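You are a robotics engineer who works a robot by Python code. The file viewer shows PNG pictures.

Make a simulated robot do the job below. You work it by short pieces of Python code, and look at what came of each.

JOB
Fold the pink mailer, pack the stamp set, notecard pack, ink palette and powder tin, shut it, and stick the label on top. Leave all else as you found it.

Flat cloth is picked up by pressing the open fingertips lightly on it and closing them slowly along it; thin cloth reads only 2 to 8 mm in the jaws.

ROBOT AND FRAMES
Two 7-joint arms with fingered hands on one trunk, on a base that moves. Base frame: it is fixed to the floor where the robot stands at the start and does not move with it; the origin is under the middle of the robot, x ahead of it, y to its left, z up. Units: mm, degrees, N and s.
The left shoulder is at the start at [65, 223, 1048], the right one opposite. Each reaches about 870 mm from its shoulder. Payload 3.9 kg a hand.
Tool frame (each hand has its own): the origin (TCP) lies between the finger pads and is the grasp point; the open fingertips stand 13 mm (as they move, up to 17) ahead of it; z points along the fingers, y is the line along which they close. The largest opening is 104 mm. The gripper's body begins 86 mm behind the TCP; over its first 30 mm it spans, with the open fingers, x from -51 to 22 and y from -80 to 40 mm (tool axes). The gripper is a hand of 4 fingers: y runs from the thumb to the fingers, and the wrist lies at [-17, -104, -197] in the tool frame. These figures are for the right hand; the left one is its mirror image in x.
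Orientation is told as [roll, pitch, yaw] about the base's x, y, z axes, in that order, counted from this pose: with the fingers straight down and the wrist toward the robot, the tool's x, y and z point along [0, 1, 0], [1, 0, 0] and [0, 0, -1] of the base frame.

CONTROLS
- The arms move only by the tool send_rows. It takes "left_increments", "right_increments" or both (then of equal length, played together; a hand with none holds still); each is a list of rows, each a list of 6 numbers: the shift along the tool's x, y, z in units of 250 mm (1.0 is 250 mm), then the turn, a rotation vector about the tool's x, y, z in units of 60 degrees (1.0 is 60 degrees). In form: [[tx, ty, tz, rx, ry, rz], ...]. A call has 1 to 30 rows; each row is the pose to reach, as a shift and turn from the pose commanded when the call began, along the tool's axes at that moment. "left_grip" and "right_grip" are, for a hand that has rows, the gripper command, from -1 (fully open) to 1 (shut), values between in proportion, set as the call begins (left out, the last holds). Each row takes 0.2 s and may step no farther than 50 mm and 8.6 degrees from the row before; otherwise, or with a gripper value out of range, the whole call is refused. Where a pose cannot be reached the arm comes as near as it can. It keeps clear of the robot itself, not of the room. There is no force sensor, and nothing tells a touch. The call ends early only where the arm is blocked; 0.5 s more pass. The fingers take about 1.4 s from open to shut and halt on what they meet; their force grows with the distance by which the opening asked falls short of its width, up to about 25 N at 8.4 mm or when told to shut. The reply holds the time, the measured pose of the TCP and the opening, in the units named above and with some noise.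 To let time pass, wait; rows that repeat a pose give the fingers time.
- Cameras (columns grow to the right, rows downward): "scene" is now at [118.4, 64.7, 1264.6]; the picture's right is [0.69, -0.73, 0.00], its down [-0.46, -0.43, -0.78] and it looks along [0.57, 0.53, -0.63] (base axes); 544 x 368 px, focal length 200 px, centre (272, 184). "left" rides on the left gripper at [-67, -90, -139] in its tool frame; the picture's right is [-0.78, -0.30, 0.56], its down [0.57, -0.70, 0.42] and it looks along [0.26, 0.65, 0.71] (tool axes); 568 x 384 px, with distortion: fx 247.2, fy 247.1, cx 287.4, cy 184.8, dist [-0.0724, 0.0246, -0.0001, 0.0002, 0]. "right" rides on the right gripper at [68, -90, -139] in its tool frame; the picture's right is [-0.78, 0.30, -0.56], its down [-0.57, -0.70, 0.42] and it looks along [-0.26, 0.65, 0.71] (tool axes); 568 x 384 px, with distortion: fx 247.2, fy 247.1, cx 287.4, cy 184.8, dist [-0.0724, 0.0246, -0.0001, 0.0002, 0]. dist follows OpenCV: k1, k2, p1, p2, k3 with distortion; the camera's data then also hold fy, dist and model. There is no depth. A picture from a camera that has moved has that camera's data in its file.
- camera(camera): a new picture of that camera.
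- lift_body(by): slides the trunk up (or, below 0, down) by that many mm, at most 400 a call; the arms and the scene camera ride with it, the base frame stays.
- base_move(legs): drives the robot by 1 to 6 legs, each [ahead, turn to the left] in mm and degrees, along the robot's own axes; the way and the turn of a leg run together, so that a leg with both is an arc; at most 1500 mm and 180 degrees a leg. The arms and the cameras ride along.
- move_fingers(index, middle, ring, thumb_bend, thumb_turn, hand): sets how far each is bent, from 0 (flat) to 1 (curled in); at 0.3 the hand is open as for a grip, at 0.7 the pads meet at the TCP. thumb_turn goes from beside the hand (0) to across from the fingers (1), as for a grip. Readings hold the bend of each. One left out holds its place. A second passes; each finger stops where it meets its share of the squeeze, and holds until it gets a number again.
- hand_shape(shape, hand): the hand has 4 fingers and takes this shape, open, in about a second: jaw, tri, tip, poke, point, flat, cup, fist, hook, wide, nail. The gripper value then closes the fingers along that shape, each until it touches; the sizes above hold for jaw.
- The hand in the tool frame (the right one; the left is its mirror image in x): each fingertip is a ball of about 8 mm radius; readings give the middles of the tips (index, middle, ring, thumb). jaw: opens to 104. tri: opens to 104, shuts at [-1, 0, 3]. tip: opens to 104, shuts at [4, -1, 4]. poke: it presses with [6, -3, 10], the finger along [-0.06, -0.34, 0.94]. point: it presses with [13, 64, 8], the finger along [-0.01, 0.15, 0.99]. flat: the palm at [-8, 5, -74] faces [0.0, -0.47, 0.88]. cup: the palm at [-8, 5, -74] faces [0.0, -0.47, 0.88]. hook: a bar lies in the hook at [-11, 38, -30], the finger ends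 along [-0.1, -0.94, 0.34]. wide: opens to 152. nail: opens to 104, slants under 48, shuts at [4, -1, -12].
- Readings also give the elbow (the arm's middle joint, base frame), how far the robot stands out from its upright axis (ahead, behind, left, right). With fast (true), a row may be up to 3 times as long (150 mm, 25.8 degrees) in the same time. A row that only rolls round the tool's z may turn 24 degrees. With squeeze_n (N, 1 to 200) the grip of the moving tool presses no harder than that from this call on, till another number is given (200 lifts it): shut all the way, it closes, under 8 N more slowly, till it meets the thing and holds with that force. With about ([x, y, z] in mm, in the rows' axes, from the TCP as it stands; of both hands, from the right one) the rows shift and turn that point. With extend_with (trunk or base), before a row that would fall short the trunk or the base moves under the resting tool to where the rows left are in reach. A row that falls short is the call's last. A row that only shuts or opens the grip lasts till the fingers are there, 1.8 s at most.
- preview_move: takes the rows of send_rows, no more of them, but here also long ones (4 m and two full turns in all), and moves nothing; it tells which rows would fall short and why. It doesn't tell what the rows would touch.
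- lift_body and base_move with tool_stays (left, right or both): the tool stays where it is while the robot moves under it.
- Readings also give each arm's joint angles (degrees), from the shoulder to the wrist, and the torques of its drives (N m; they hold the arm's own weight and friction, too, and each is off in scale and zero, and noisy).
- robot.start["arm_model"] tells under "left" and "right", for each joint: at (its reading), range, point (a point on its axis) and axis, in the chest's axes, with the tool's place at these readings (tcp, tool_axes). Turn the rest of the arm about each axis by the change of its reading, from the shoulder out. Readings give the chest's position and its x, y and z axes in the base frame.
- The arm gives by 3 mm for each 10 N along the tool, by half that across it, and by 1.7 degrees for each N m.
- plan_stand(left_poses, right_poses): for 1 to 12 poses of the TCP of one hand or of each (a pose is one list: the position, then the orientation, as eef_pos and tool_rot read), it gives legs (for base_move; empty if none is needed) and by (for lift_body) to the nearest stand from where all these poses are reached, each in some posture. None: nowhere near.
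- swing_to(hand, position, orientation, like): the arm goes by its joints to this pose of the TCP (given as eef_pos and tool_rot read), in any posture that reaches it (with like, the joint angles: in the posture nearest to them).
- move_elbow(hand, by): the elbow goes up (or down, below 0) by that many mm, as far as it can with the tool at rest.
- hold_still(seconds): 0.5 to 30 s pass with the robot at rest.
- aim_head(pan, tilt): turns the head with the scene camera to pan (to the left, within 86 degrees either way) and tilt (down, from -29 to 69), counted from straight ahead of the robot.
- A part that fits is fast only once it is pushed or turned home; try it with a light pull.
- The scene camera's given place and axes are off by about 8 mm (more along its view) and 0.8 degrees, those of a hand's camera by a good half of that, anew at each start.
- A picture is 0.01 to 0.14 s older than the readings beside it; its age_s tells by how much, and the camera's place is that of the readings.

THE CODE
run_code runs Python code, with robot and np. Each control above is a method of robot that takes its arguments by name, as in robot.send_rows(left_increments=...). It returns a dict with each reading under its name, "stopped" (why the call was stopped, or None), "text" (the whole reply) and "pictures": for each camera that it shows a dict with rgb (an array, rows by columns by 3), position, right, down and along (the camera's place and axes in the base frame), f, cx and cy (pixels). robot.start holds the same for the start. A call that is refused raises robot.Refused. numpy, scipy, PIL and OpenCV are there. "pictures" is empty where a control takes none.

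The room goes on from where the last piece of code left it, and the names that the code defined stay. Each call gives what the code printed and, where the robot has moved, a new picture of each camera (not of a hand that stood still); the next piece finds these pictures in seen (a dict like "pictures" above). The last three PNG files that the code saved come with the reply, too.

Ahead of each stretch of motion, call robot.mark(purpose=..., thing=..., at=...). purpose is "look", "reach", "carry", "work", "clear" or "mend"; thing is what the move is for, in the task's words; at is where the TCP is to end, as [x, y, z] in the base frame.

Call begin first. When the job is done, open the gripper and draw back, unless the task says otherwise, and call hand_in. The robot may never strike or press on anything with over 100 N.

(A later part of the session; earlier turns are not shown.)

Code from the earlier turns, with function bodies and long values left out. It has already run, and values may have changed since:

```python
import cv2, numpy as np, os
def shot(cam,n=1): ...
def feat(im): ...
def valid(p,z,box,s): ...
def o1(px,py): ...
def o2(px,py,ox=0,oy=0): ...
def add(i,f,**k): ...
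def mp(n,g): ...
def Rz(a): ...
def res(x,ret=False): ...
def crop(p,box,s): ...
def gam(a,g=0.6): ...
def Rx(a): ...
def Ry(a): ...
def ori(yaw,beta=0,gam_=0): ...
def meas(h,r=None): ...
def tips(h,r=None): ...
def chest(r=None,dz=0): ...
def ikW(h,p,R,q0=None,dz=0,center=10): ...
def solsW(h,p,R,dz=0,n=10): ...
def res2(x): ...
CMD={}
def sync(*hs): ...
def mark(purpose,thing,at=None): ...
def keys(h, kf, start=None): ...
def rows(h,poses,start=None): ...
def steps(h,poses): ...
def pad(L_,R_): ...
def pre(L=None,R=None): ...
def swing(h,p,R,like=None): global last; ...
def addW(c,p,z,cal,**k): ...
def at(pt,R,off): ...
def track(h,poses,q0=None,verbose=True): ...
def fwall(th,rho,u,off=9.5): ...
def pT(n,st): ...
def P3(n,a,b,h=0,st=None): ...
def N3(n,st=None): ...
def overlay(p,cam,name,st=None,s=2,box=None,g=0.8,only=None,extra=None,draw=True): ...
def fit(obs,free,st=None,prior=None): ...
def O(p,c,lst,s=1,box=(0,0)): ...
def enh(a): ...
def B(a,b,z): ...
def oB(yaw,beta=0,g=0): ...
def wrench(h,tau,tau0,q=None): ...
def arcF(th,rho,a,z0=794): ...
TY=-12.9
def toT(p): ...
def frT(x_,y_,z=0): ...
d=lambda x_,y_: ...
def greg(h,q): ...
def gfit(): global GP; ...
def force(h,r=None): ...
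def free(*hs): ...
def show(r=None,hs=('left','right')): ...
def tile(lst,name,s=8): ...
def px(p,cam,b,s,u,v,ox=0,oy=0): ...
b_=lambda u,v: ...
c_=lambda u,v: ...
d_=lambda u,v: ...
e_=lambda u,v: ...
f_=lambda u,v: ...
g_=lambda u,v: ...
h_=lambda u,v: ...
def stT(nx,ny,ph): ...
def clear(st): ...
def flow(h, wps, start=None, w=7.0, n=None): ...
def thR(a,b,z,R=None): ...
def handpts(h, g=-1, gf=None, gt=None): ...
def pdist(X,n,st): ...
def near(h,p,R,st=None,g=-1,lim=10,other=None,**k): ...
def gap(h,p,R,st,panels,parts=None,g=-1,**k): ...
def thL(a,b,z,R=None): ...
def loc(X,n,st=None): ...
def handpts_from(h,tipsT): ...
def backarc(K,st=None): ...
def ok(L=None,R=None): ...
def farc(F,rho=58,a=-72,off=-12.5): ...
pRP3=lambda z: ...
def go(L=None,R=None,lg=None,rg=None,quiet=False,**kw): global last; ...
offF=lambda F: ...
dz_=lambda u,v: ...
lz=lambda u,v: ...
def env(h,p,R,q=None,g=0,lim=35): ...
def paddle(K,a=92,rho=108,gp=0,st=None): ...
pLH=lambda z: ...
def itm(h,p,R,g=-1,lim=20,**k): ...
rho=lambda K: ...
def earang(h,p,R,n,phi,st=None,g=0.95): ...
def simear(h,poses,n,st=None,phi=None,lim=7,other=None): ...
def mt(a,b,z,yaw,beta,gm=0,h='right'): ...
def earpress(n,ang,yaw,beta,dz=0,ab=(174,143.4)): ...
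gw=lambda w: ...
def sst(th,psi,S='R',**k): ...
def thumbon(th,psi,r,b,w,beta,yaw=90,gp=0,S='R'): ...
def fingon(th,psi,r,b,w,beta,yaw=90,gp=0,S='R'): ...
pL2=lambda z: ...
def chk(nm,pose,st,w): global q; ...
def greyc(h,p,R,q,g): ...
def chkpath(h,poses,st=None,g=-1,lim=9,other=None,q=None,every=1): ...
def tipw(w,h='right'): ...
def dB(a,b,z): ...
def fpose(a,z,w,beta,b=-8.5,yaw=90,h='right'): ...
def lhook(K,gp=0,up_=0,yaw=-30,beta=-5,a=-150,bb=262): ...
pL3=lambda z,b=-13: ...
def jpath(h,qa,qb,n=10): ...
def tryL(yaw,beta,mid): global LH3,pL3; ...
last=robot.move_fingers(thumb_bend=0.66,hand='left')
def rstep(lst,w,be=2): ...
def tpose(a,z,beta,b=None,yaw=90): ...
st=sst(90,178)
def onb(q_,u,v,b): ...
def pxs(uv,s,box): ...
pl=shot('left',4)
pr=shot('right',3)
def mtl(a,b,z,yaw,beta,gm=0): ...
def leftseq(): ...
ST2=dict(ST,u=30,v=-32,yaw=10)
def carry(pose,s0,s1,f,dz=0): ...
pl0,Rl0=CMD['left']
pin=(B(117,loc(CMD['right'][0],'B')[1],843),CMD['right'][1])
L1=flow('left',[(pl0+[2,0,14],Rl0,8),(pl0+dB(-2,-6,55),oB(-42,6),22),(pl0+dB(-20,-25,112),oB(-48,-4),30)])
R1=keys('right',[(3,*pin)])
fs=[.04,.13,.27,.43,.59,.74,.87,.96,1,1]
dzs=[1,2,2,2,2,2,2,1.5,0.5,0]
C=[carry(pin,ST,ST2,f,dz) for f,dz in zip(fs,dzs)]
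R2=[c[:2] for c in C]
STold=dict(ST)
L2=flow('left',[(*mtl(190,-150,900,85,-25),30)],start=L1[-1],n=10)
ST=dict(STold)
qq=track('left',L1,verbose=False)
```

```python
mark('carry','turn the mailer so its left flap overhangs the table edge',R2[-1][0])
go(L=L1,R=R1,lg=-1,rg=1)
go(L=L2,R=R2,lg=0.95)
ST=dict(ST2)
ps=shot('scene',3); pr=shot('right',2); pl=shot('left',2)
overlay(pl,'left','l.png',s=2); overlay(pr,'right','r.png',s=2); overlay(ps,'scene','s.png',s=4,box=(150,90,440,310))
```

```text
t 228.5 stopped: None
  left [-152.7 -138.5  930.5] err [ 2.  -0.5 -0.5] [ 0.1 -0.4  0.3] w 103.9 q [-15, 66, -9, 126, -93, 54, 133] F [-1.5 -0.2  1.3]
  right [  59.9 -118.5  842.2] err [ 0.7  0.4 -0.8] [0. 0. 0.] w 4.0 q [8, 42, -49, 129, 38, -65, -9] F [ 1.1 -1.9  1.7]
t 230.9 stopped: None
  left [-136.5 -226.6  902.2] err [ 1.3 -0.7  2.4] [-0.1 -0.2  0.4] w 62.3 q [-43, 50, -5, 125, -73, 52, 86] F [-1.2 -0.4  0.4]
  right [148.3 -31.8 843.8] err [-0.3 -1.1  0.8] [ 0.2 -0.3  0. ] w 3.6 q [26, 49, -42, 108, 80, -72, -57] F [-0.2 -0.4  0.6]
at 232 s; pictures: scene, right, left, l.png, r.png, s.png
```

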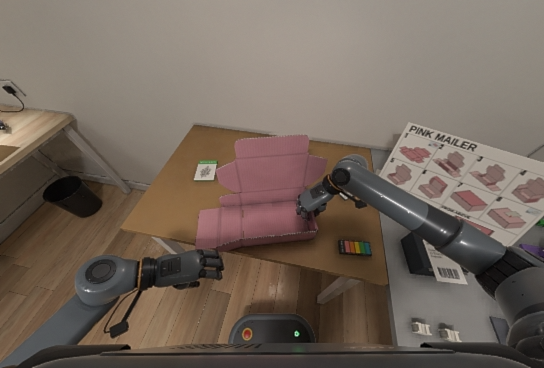

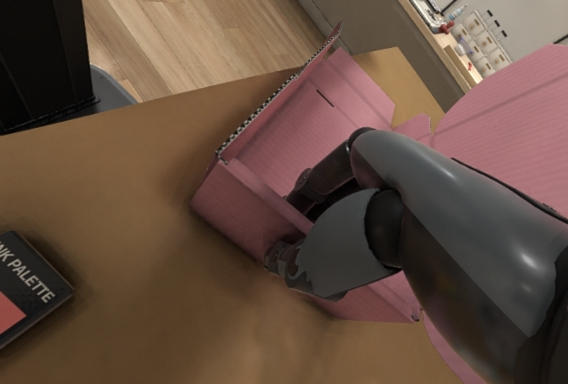

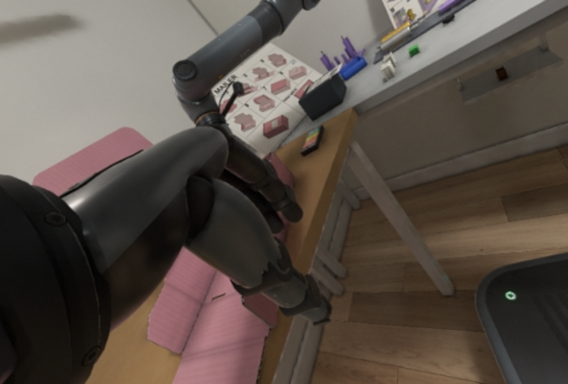

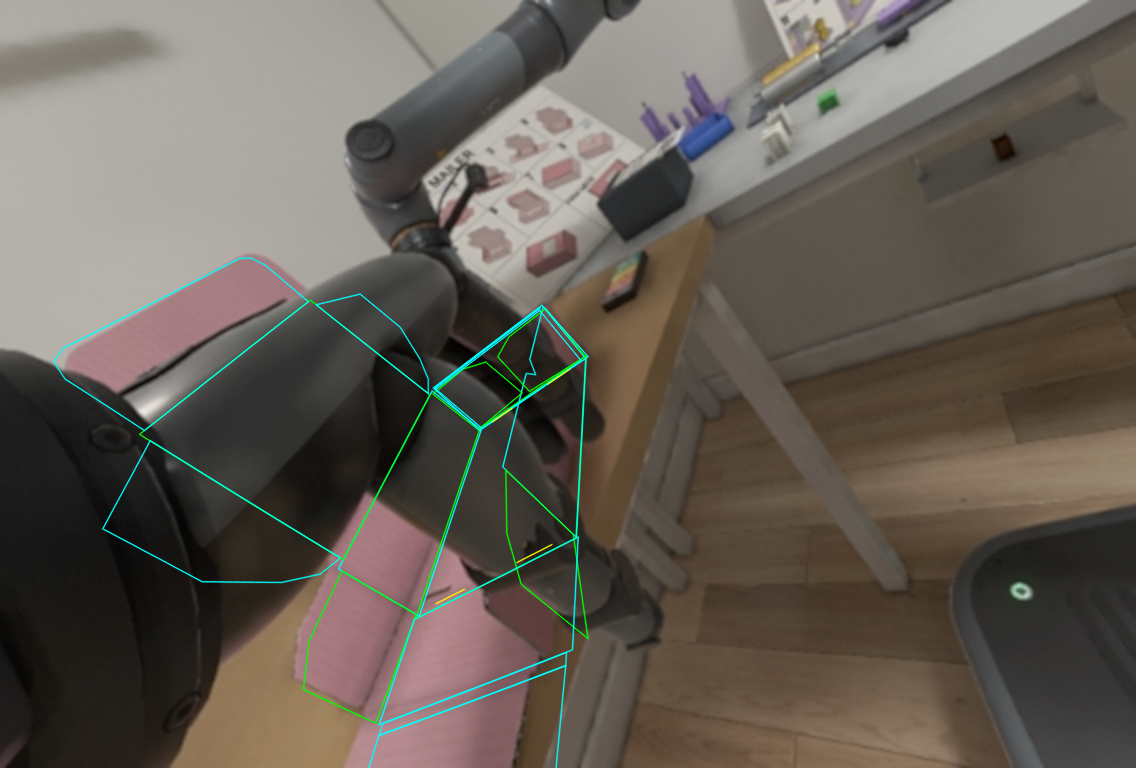

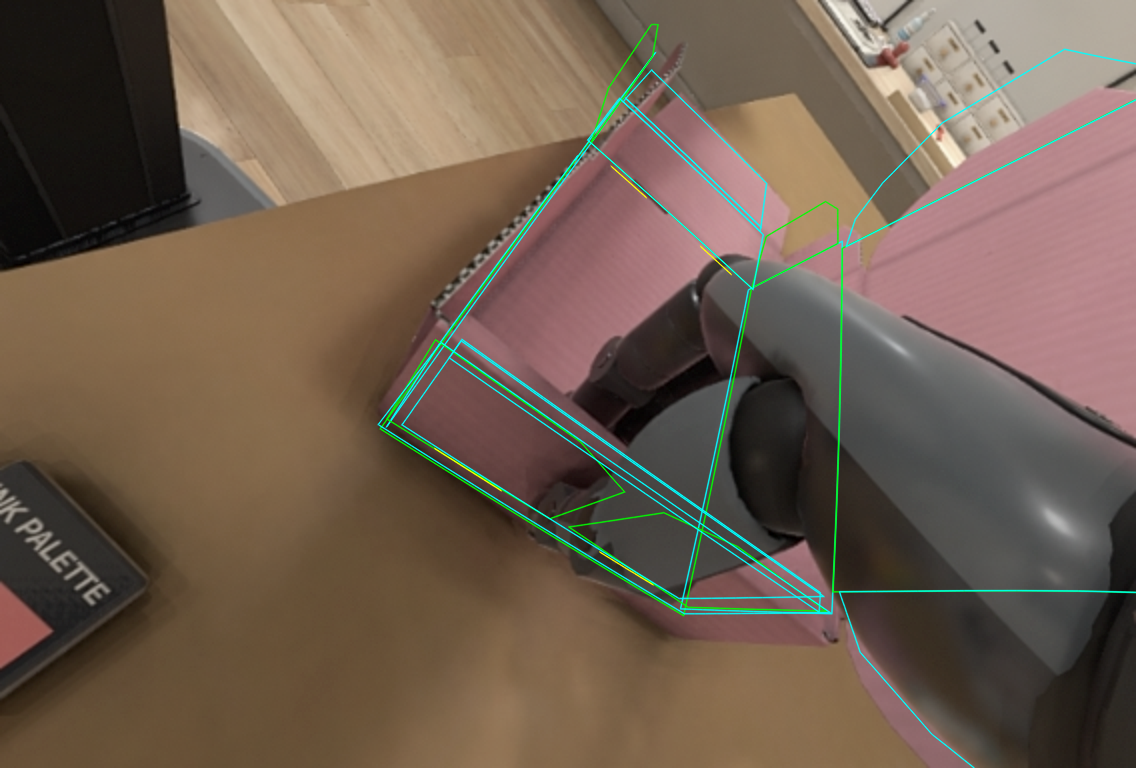

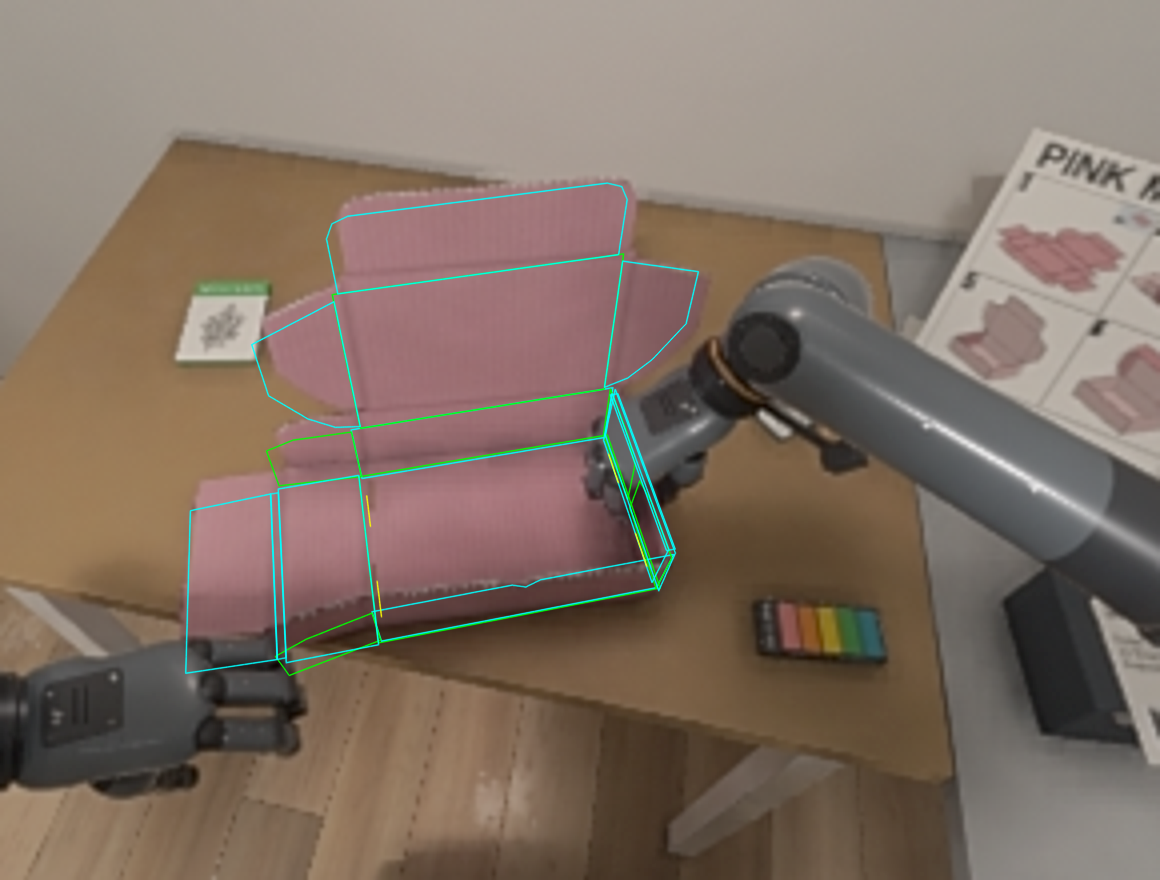

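```python
obs=O(ps,'scene',[('T',(-100,369),(344,205)),('T',(100,369),(631,183)),('iL',(-272.5,73.3),(200,482)),('dL',(-174,278),(263,320)),('dR',(174,278),(710,279)),('oR',(120,-80.5,-3),(660,594)),('D',(-109.5,306),(345,277))],s=4,box=(150,90))
obs+=O(pr,'right',[('oR',(120,-80.5,-3),(378,412)),('F',(117.5,-151.3,-3),(430,305)),('B',(-115,-42),(650,197)),('iL',(-272.5,73.3),(790,207)),('oR',(194,80.5,-3),(830,645))],s=2)
obs+=O(pl,'left',[('B',(-115,42),(441,592)),('eKL',(-193,135),(296,676))],s=2)
st=fit(obs,['u','v','yaw','K','F','eKL'],st=dict(ST,yaw=6))
ST=st; print(toT(B(-255,-58,800)).round(),toT(B(-120,-82,800)).round(),loc(tips('right'),'B'),last['right_fingertips'])
overlay(pr,'right','r.png',s=2); overlay(ps,'scene','s.png',s=4,box=(150,90,440,310))
```

```text
{'u': (29.7, 0.5), 'v': (-23.7, 0.7), 'yaw': (4.9, 0.2), 'K': (85.0, 0.5), 'F': (85.1, 0.8), 'eKL': (5.5, 2.3)} res [0.2, -0.1, 1.0, 0.5, 0.1, -0.9, 0.1, -0.3, 0.4, -0.7, -1.2, -0.1, -0.3, -0.5, 0.0, 0.9, -0.8, 1.1, -0.2, 0.6, -1.0, 1.7, -3.4, -2.3, -2.9, 3.1, 0.8, 1.4]
[-224.   -1.  800.] [-88.  18. 800.] [[108.8 -26.9  35.8]
 [107.5  -7.7  37. ]
 [107.1  10.4  39.7]
 [127.4 -17.5  38.8]] [[7.9, 9.8, 4.3], [-11.4, 9.3, 3.1], [-29.5, 7.9, 0.6], [0.1, -9.8, 2.7]]
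at 232 s; pictures: r.png, s.png
```

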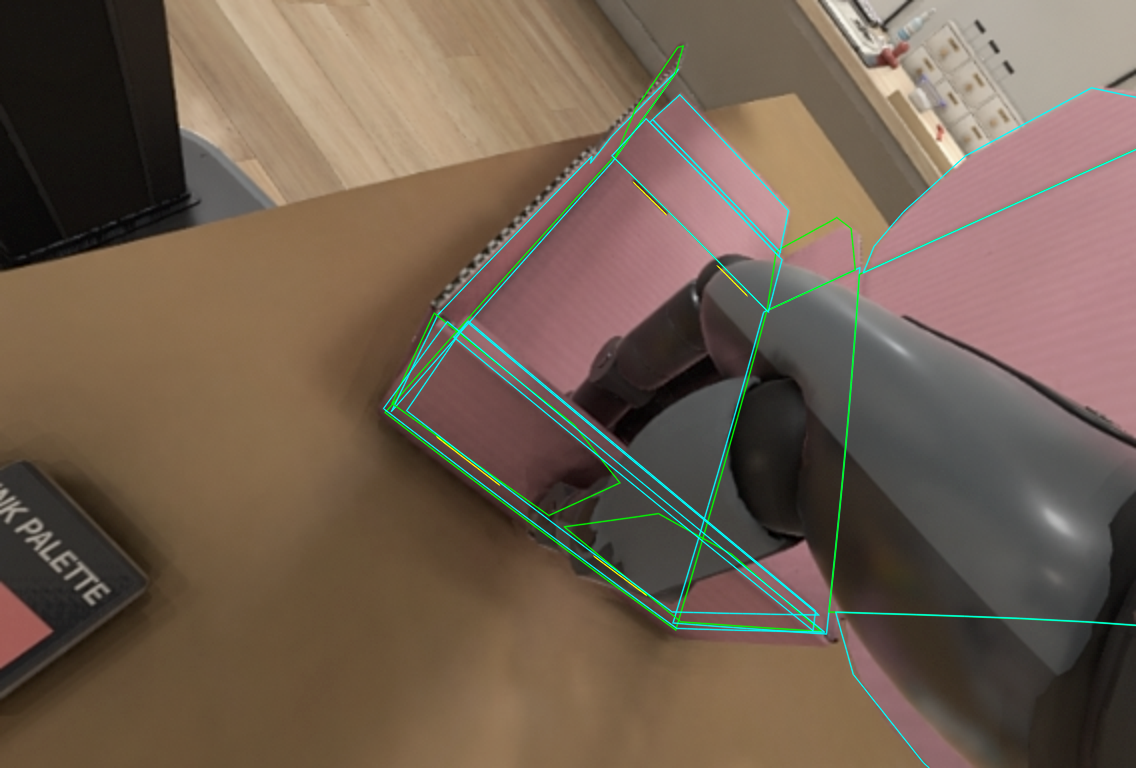

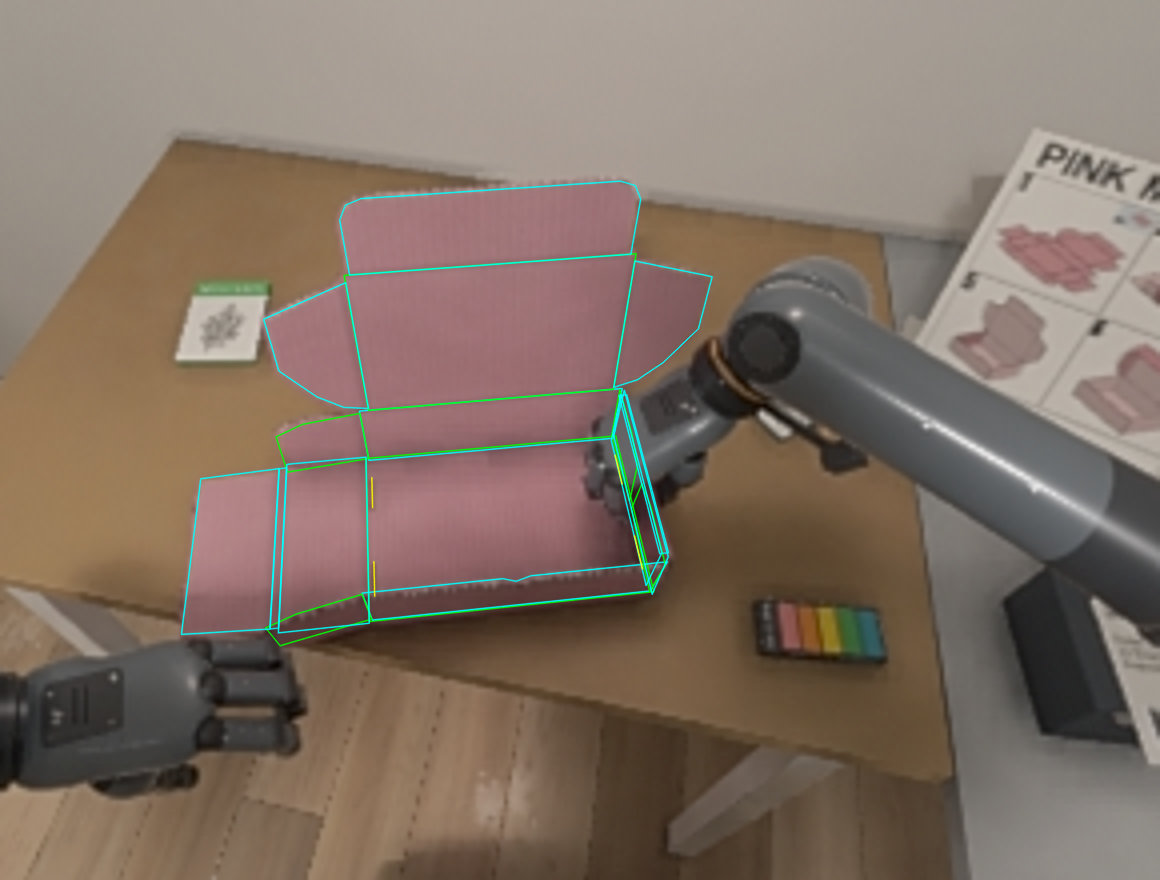

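```python
p0,R0_=CMD['right']
Rr=[(p0+[0,0,dz],Rz(a)@R0_) for a,dz in [(2,1),(4.5,1),(6,0)]]
mark('carry','turn the mailer so its left flap overhangs the table edge',Rr[-1][0])
go(L=[CMD['left']]*3,R=Rr,lg=0.95,squeeze_n=200)
d=Rz(6)@(np.array([ST['u'],ST['v'],0])-p0*[1,1,0])+p0*[1,1,0]; ST.update(u=d[0],v=d[1],yaw=ST['yaw']+6)
ps=shot('scene',3); pr=shot('right',2)
overlay(pr,'right','r.png',s=2); overlay(ps,'scene','s.png',s=4,box=(150,90,440,310))
RH2=oB(55,0); pR2=lambda z:B(47,-5,z)
p0,R0_=CMD['right']
Rr=flow('right',[(p0+[0,0,8],R0_,4),(p0+dB(-2,0,58),oB(86,2),20),(B(80,-10,902),oB(72,0),22),(pR2(870),RH2,22),(pR2(822),RH2,20),(pR2(806),RH2,6)])
chkpath('right',Rr,g=list(np.maximum(-0.4,1-0.28*np.arange(1,len(Rr)+1))),lim=9)
for a in [thumbon(90,70,40,-10,64,-38,90,0,'L'),thumbon(90,40,40,-10,64,-44,90,0,'L'),fingon(90,75,57,-10,8,3,90,0,'L'),fingon(90,100,57,-10,70,6,90,0,'L')]: print(near('left',*a,g=gw(64),lim=-50,other=(pR2(815),RH2,-0.4)))
```

```text
t 232.8 stopped: None
  left [-136.4 -226.4  902.2] err [ 1.4 -0.5  2.4] [-0.2 -0.2  0.4] w 22.5 q [-43, 50, -5, 125, -73, 52, 86] F [-0.9 -0.1  0.4]
  right [147.4 -31.2 843.3] err [-1.2 -0.6  0.3] [-0.2  0.1 -0. ] w 2.8 q [28, 48, -43, 106, 83, -75, -63] F [ 0.3 -0.8  0.9]
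0 [118 -17  42] [28, 48, -43, 106, 83, -75, -63] idx/eFR+:4 mid/eFR+:6 th/eFR-:7 rng/eKR+:8 idx/oR+:7 mid/oR+:8 th/oR-:4 idx/iR-:-0 mid/iR-:1 rng/iR-:3   
1 [118 -17  48] [28, 49, -43, 107, 83, -75, -62] idx/iR-:7 mid/iR-:9   
2 [118 -17  64] [27, 50, -41, 109, 84, -74, -59]    
3 [117 -17  86] [27, 52, -39, 113, 85, -74, -54]    
4 [116 -17  98] [27, 53, -38, 115, 85, -73, -51]    
5 [109 -16  98] [25, 53, -38, 116, 83, -70, -46]    
6 [ 94 -13  99] [25, 53, -39, 118, 79, -68, -39]    
7 [ 80 -10  99] [24, 52, -40, 119, 74, -65, -33]    
8 [66 -8 94] [23, 50, -41, 120, 68, -63, -25]    
9 [53 -6 81] [22, 48, -44, 121, 59, -61, -17]    
10 [47 -5 67] [20, 46, -45, 120, 52, -59, -10]    
11 [47 -5 51] [19, 45, -47, 118, 51, -57, -11]    
12 [47 -5 32] [18, 44, -48, 116, 50, -55, -13]    
13 [47 -5 19] [18, 43, -49, 114, 49, -54, -14] idx/B+:7 mid/B+:7   
14 [47 -5 11] [18, 43, -49, 113, 49, -53, -14] idx/B+:-0 mid/B+:-0 rng/B+:3 th/B+:2 idx/table:3 mid/table:3 rng/table:6 th/table:5   
15 [47 -5  5] [18, 43, -49, 112, 49, -52, -15] idx/B+:-6 mid/B+:-6 rng/B+:-3 th/B+:-4 idx/table:-3 mid/table:-3 rng/table:-0 th/table:-1   
16 [47 -5  3] [18, 42, -50, 112, 49, -52, -15] idx/B+:-8 mid/B+:-8 rng/B+:-6 th/B+:-7 idx/table:-6 mid/table:-6 rng/table:-3 th/table:-4   


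mid/OTHER idxP:26
at 233 s; pictures: scene, right, left, r.png, s.png
```

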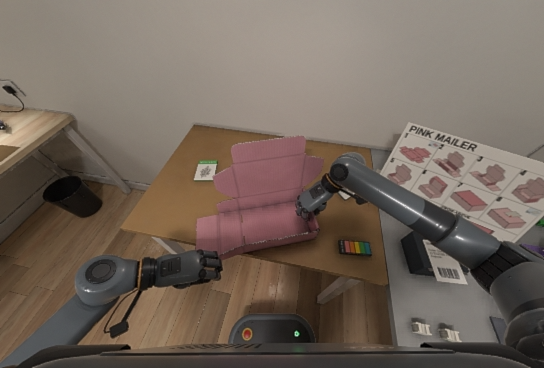

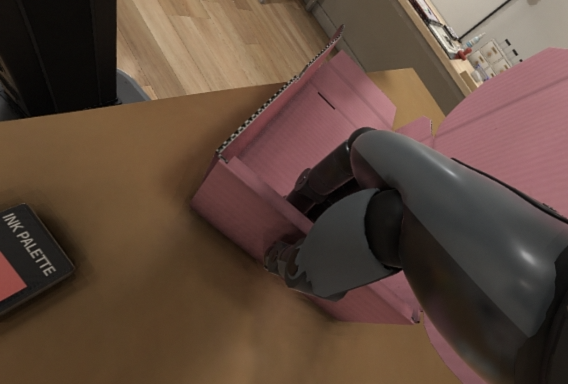

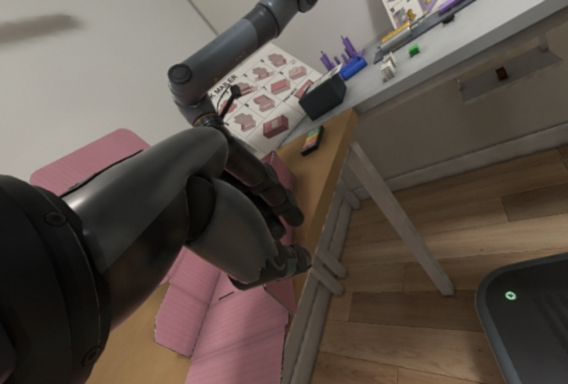

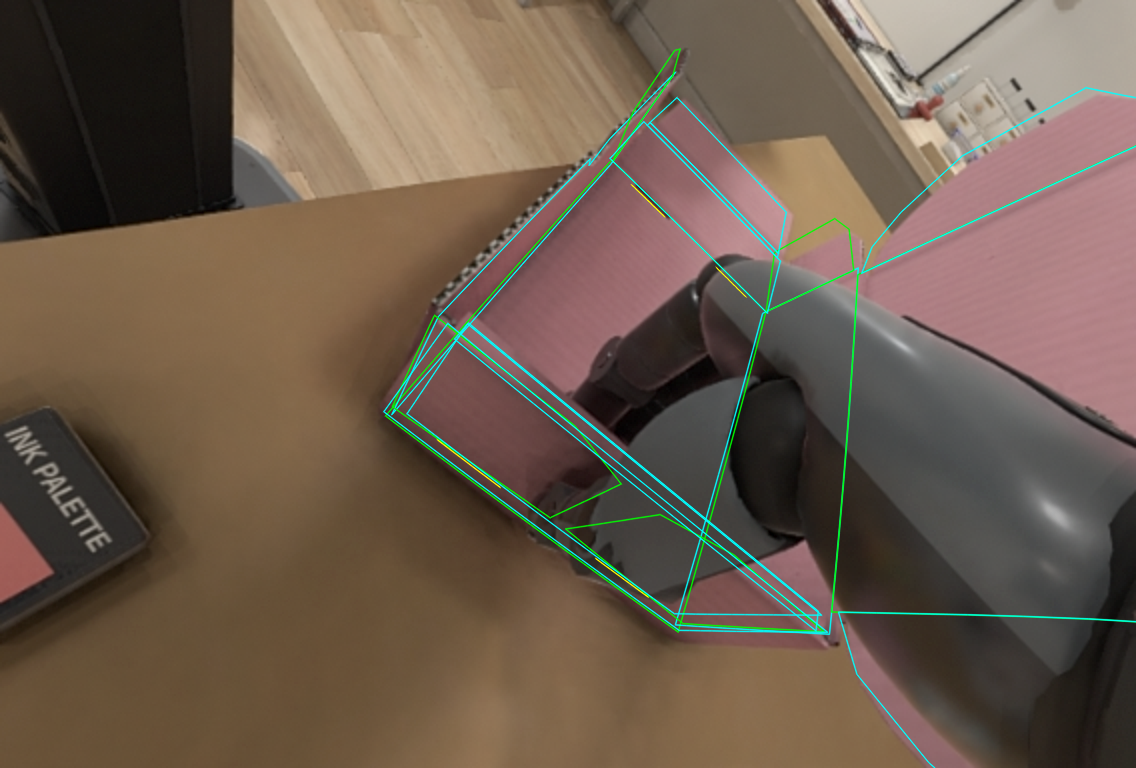

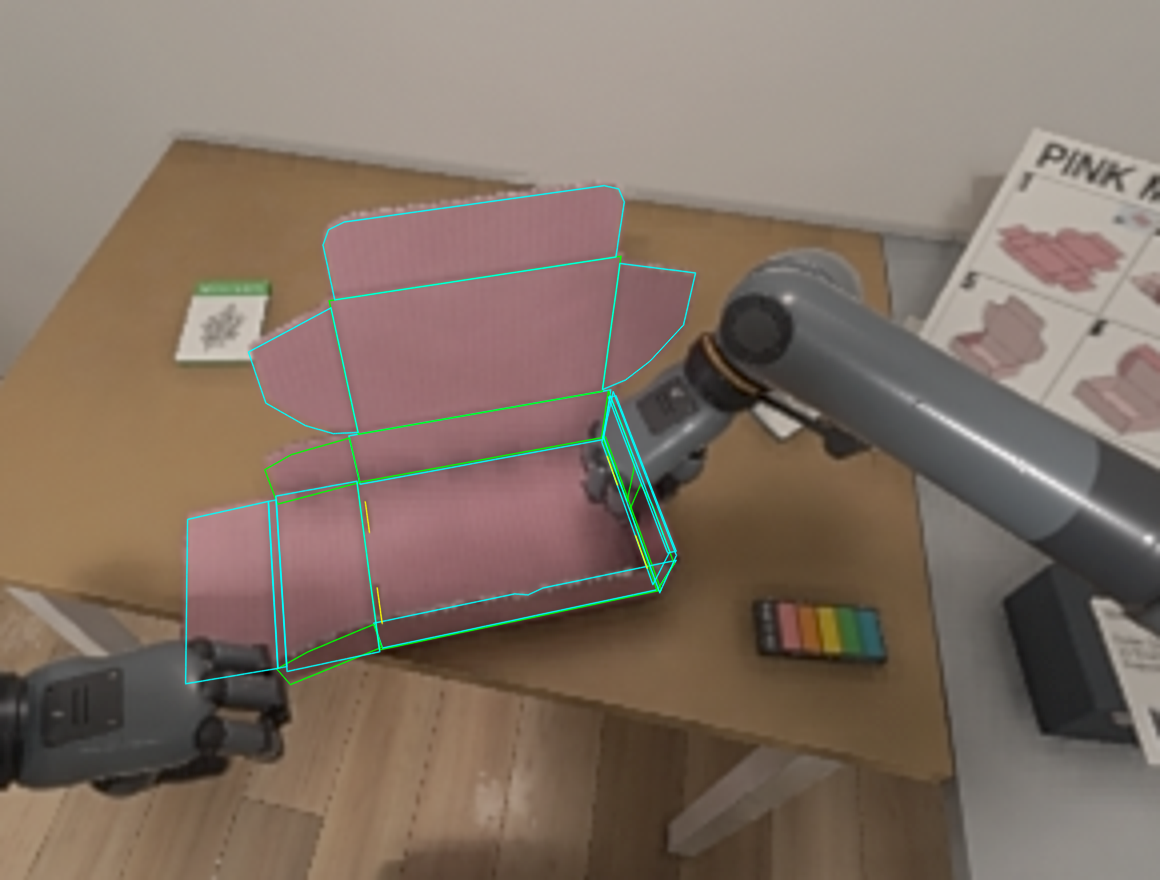

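```python
ST.update(yaw=10.6,v=ST['v']+0.5,eKL=0)
L=flow('left',[(*mtl(186,-138,850,96,-30),18),(*mtl(184,-128,831,100,-32),10)],n=12)
chkpath('left',L,g=0.95,lim=12,every=3)
if ok(L=L,R=Rr):
    mark('reach','left front ear of the mailer; right hand to its base',L[-1][0])
    go(R=Rr[:2],rg=-0.4,quiet=True); go(L=L,R=Rr[2:])
ps=shot('scene',3); pr=shot('right',2); pl=shot('left',2)
overlay(pl,'left','l.png',s=2); overlay(pr,'right','r.png',s=2); overlay(ps,'scene','s.png',s=4,box=(150,90,440,310))
```

```text
0 [-199 -155   86] [-41, 50, -7, 121, -72, 54, 83]    
3 [-198 -151   58] [-34, 48, -11, 113, -69, 59, 76]    
6 [-197 -146   41] [-29, 48, -15, 107, -67, 63, 72] rng/eFL-:10   
9 [-196 -141   30] [-26, 47, -17, 103, -66, 64, 69] rng/eFL-:4 rngP/eFL-:12   
11 [-196 -137   27] [-24, 48, -18, 101, -65, 66, 68] rng/eFL-:0 rngP/eFL-:7   
steps {'left': (np.float64(10.9), np.float64(1.9)), 'right': (np.float64(22.6), np.float64(5.7))} 17
every row is in reach
left fingertips at the last pose, as now bent (base frame): [[697.0, 192.0, 831.0], [689.0, 209.0, 831.0], [679.0, 226.0, 835.0], [674.0, 190.0, 819.0]]
right fingertips at the last pose, as now bent (base frame): [[795.0, 435.0, 802.0], [796.0, 454.0, 803.0], [798.0, 473.0, 806.0], [815.0, 443.0, 803.0]]
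t 238.7 stopped: None
  left [-136.8 -207.6  829.7] err [ 0.6 -1.1  0.1] [-0.2 -0.2  0.4] w 2.5 q [-25, 45, -17, 101, -67, 67, 70] F [-0.8 -0.1  0.2]
  right [ 75.2 -31.7 813.5] err [-1.4  0.5  7.5] [ 0.6  0.2 -0. ] w 71.0 q [16, 41, -47, 113, 48, -54, -16] F [ -1.2   0.7 -18.1]
at 239 s; pictures: scene, right, left, l.png, r.png, s.png
```

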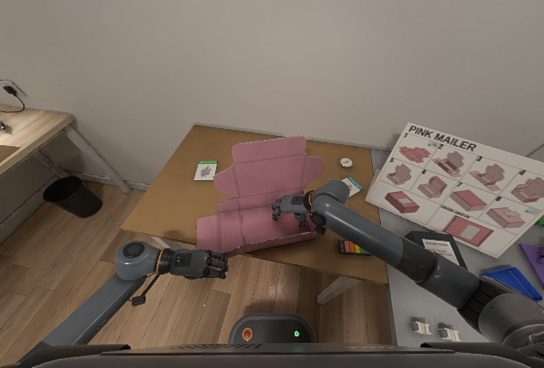

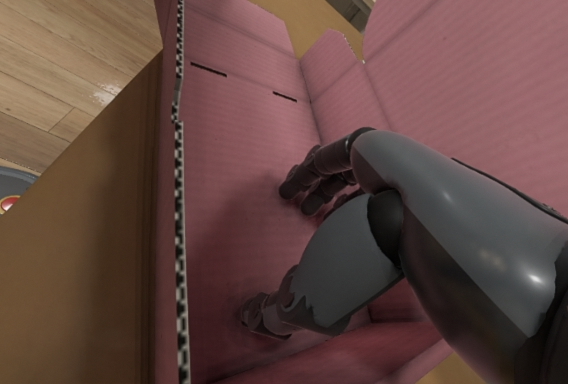

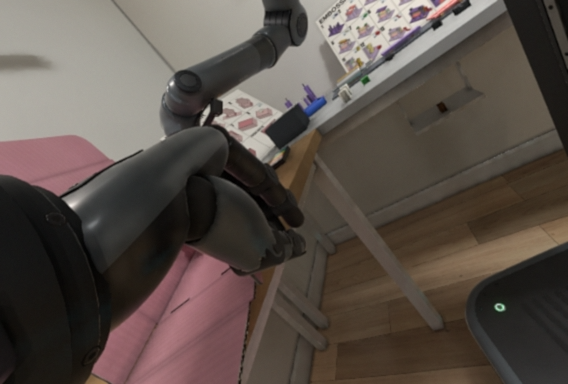

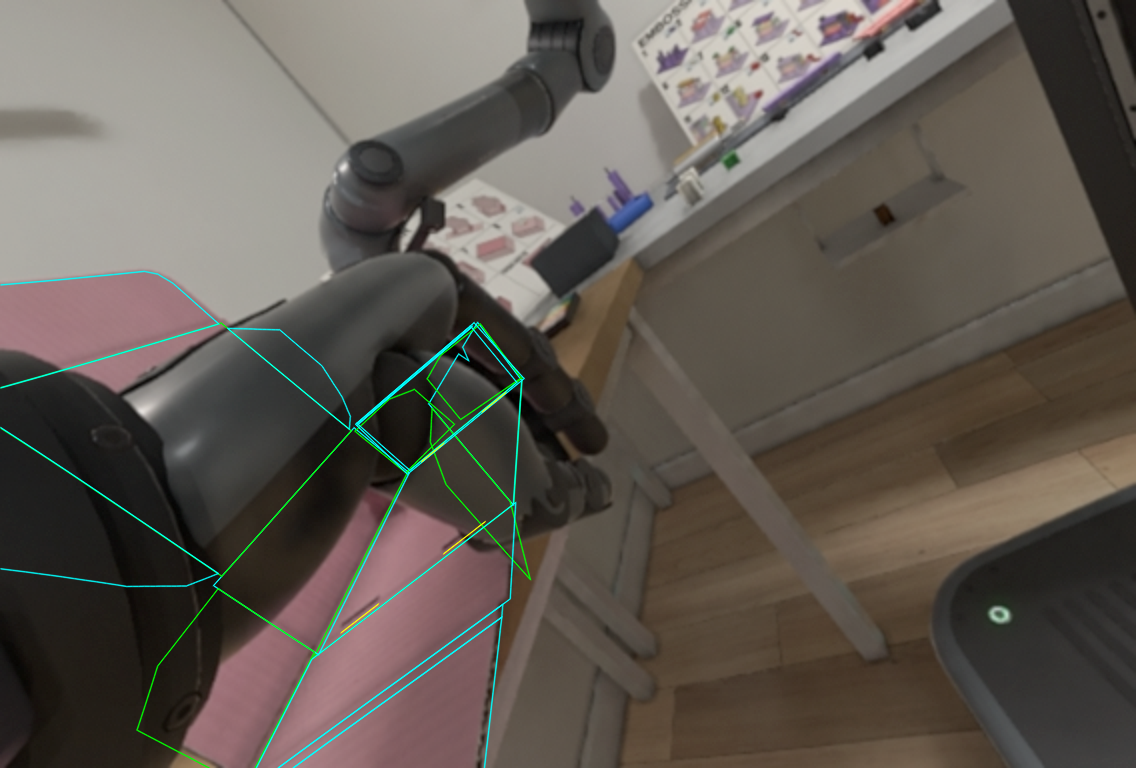

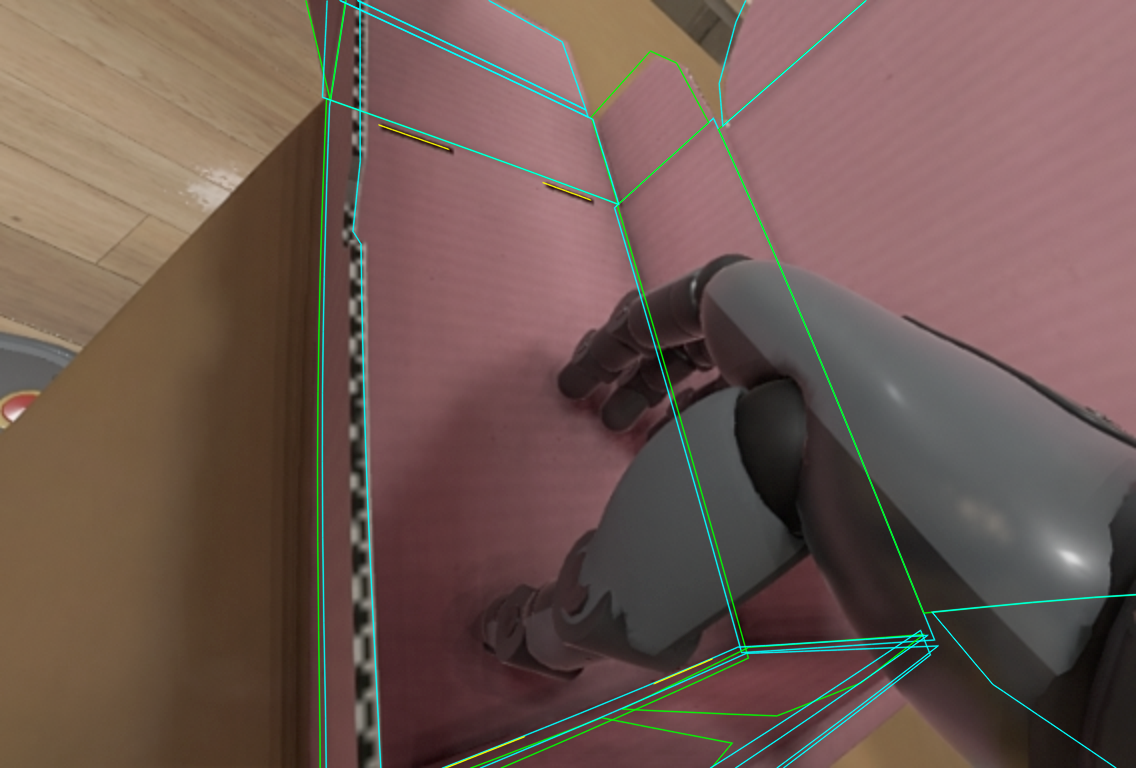

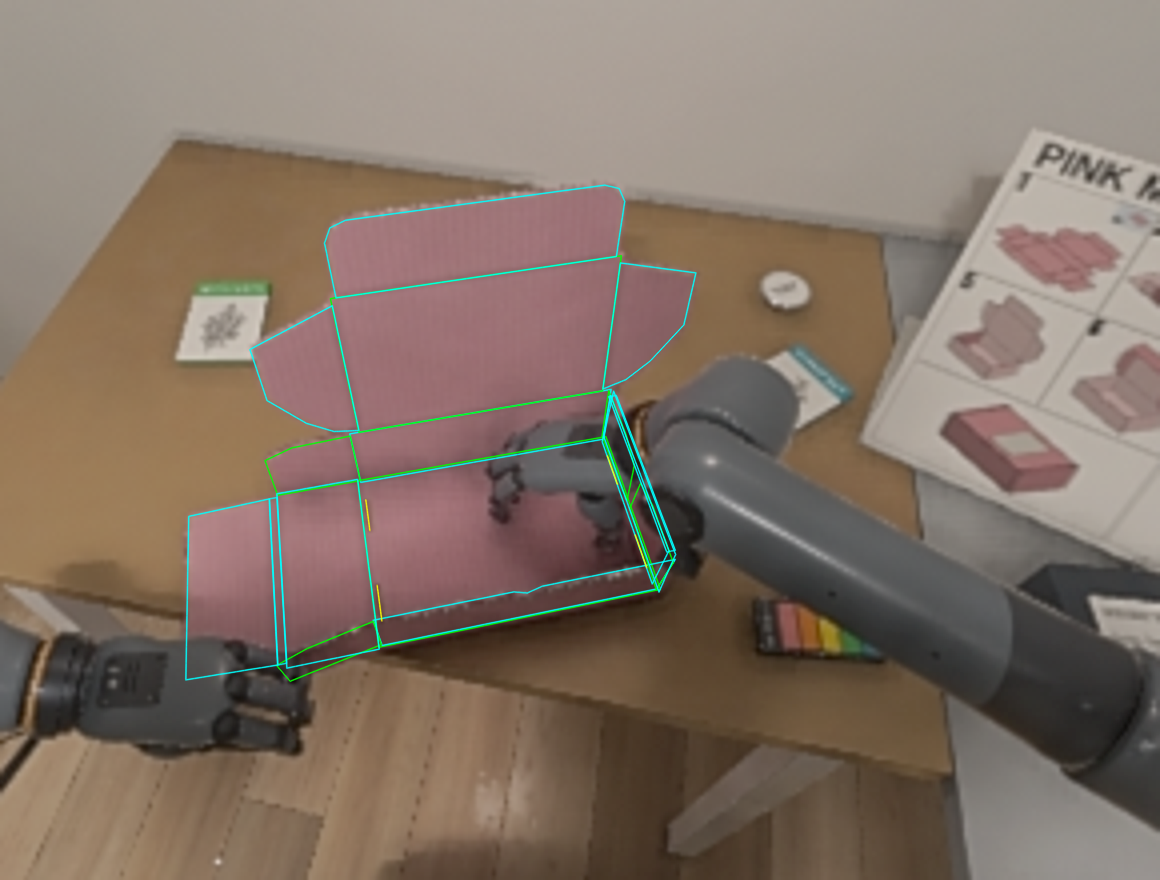

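```python
wp=[(*mtl(179,-98,830,102,-32),15),(*mtl(171,-66,829,104,-32),18),(*mtl(153,-41,828,104,-32),18),(*mtl(128,-30,828,104,-31,3),16),(*mtl(101,-24,827,103,-30,8),14),(*mtl(80,-25,827,103,-29,11),12),(*mtl(65,-34,827,103,-28,13),10)]
L=flow('left',wp); simear('left',L,'eFL',lim=5,other=(*meas('right'),-0.4))
if ok(L=L):
    mark('work','fold in the left front ear of the mailer',L[-1][0]); go(L=L)
    last=robot.hold_still(seconds=2.5); show()
st=dict(ST,eFL=157)
ps=shot('scene',2); pr=shot('right',1); pl=shot('left',1)
overlay(pl,'left','l.png',st=st,s=2); overlay(pr,'right','r.png',st=st,s=2)
```

```text
0 [-195 -129   26] phi -3 [-22, 46, -18, 99, -66, 68, 69] rng/eFL-:1  
1 [-193 -119   26] phi 8 [-20, 46, -19, 98, -66, 68, 70] rng/eFL-:1 rngP/eFL-:4  
2 [-191 -107   26] phi 20 [-17, 46, -19, 95, -66, 69, 70] rng/eFL-:1 rngP/eFL-:2  
3 [-187  -91   25] phi 35 [-13, 45, -21, 93, -65, 70, 70] rng/eFL-:0 rngP/eFL-:1  
4 [-183  -74   25] phi 50 [-9, 45, -22, 89, -65, 72, 71] rng/eFL-:1 rngP/eFL-:2  
5 [-176  -60   24] phi 62 [-6, 44, -23, 87, -65, 72, 71] rng/eFL-:0 rngP/eFL-:2  
6 [-165  -49   24] phi 74 [-3, 43, -25, 85, -65, 71, 72] rng/eFL-:1 rngP/eFL-:3  
7 [-153  -43   24] phi 84 [-1, 42, -26, 84, -66, 71, 75] rng/eFL-:0 rngP/eFL-:2  
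8 [-140  -38   24] phi 95 [2, 41, -28, 83, -66, 70, 77] mid/eFL-:2 midP/eFL-:2 rng/eFL-:1 rngP/eFL-:3  
9 [-126  -34   24] phi 107 [4, 41, -30, 82, -67, 69, 81] idx/eFL-:0 idxP/eFL-:0 mid/eFL-:1 midP/eFL-:1 rng/eFL-:5  
10 [-113  -33   24] phi 122 [6, 40, -31, 81, -67, 68, 84] idx/eFL-:0 idxP/eFL-:0  
11 [-102  -33   25] phi 134 [8, 39, -33, 80, -68, 68, 87] idx/eFL-:1 idxP/eFL-:2  
12 [-92 -34  25] phi 142 [10, 38, -34, 80, -68, 67, 89] idx/eFL-:0 idxP/eFL-:4  
13 [-84 -37  26] phi 150 [10, 38, -35, 80, -69, 66, 91] idx/eFL-:0  
14 [-77 -42  26] phi 159 [11, 38, -36, 81, -69, 66, 93] idx/eFL-:1  
steps {'left': (np.float64(17.3), np.float64(2.6))} 15
every row is in reach
left fingertips at the last pose, as now bent (base frame): [[738.0, 338.0, 832.0], [731.0, 355.0, 827.0], [723.0, 372.0, 827.0], [720.0, 336.0, 822.0]]
t 242.3 stopped: None
  left [-35.6 -93.2 829.6] err [ 2.8 -1.8  0.8] [ 0.1 -0.3  0.2] w 3.3 q [9, 36, -33, 81, -73, 68, 94] F [ 0.3 -0.5 -0.3]
t 244.8 stopped: None
  left [-35.8 -93.2 829.6] err [ 2.6 -1.7  0.8] [ 0.3 -0.4  0.4] w 1.4 q [9, 36, -33, 81, -73, 68, 94] F [-0.6 -0.5 -0.3]
  right [ 75.6 -32.6 814.7] err [-1.1 -0.4  8.7] [0.6 0.2 0.1] w 75.1 q [16, 41, -47, 113, 48, -54, -16] F [ -1.7   1.9 -20.1]
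at 245 s; pictures: scene, right, left, l.png, r.png
```

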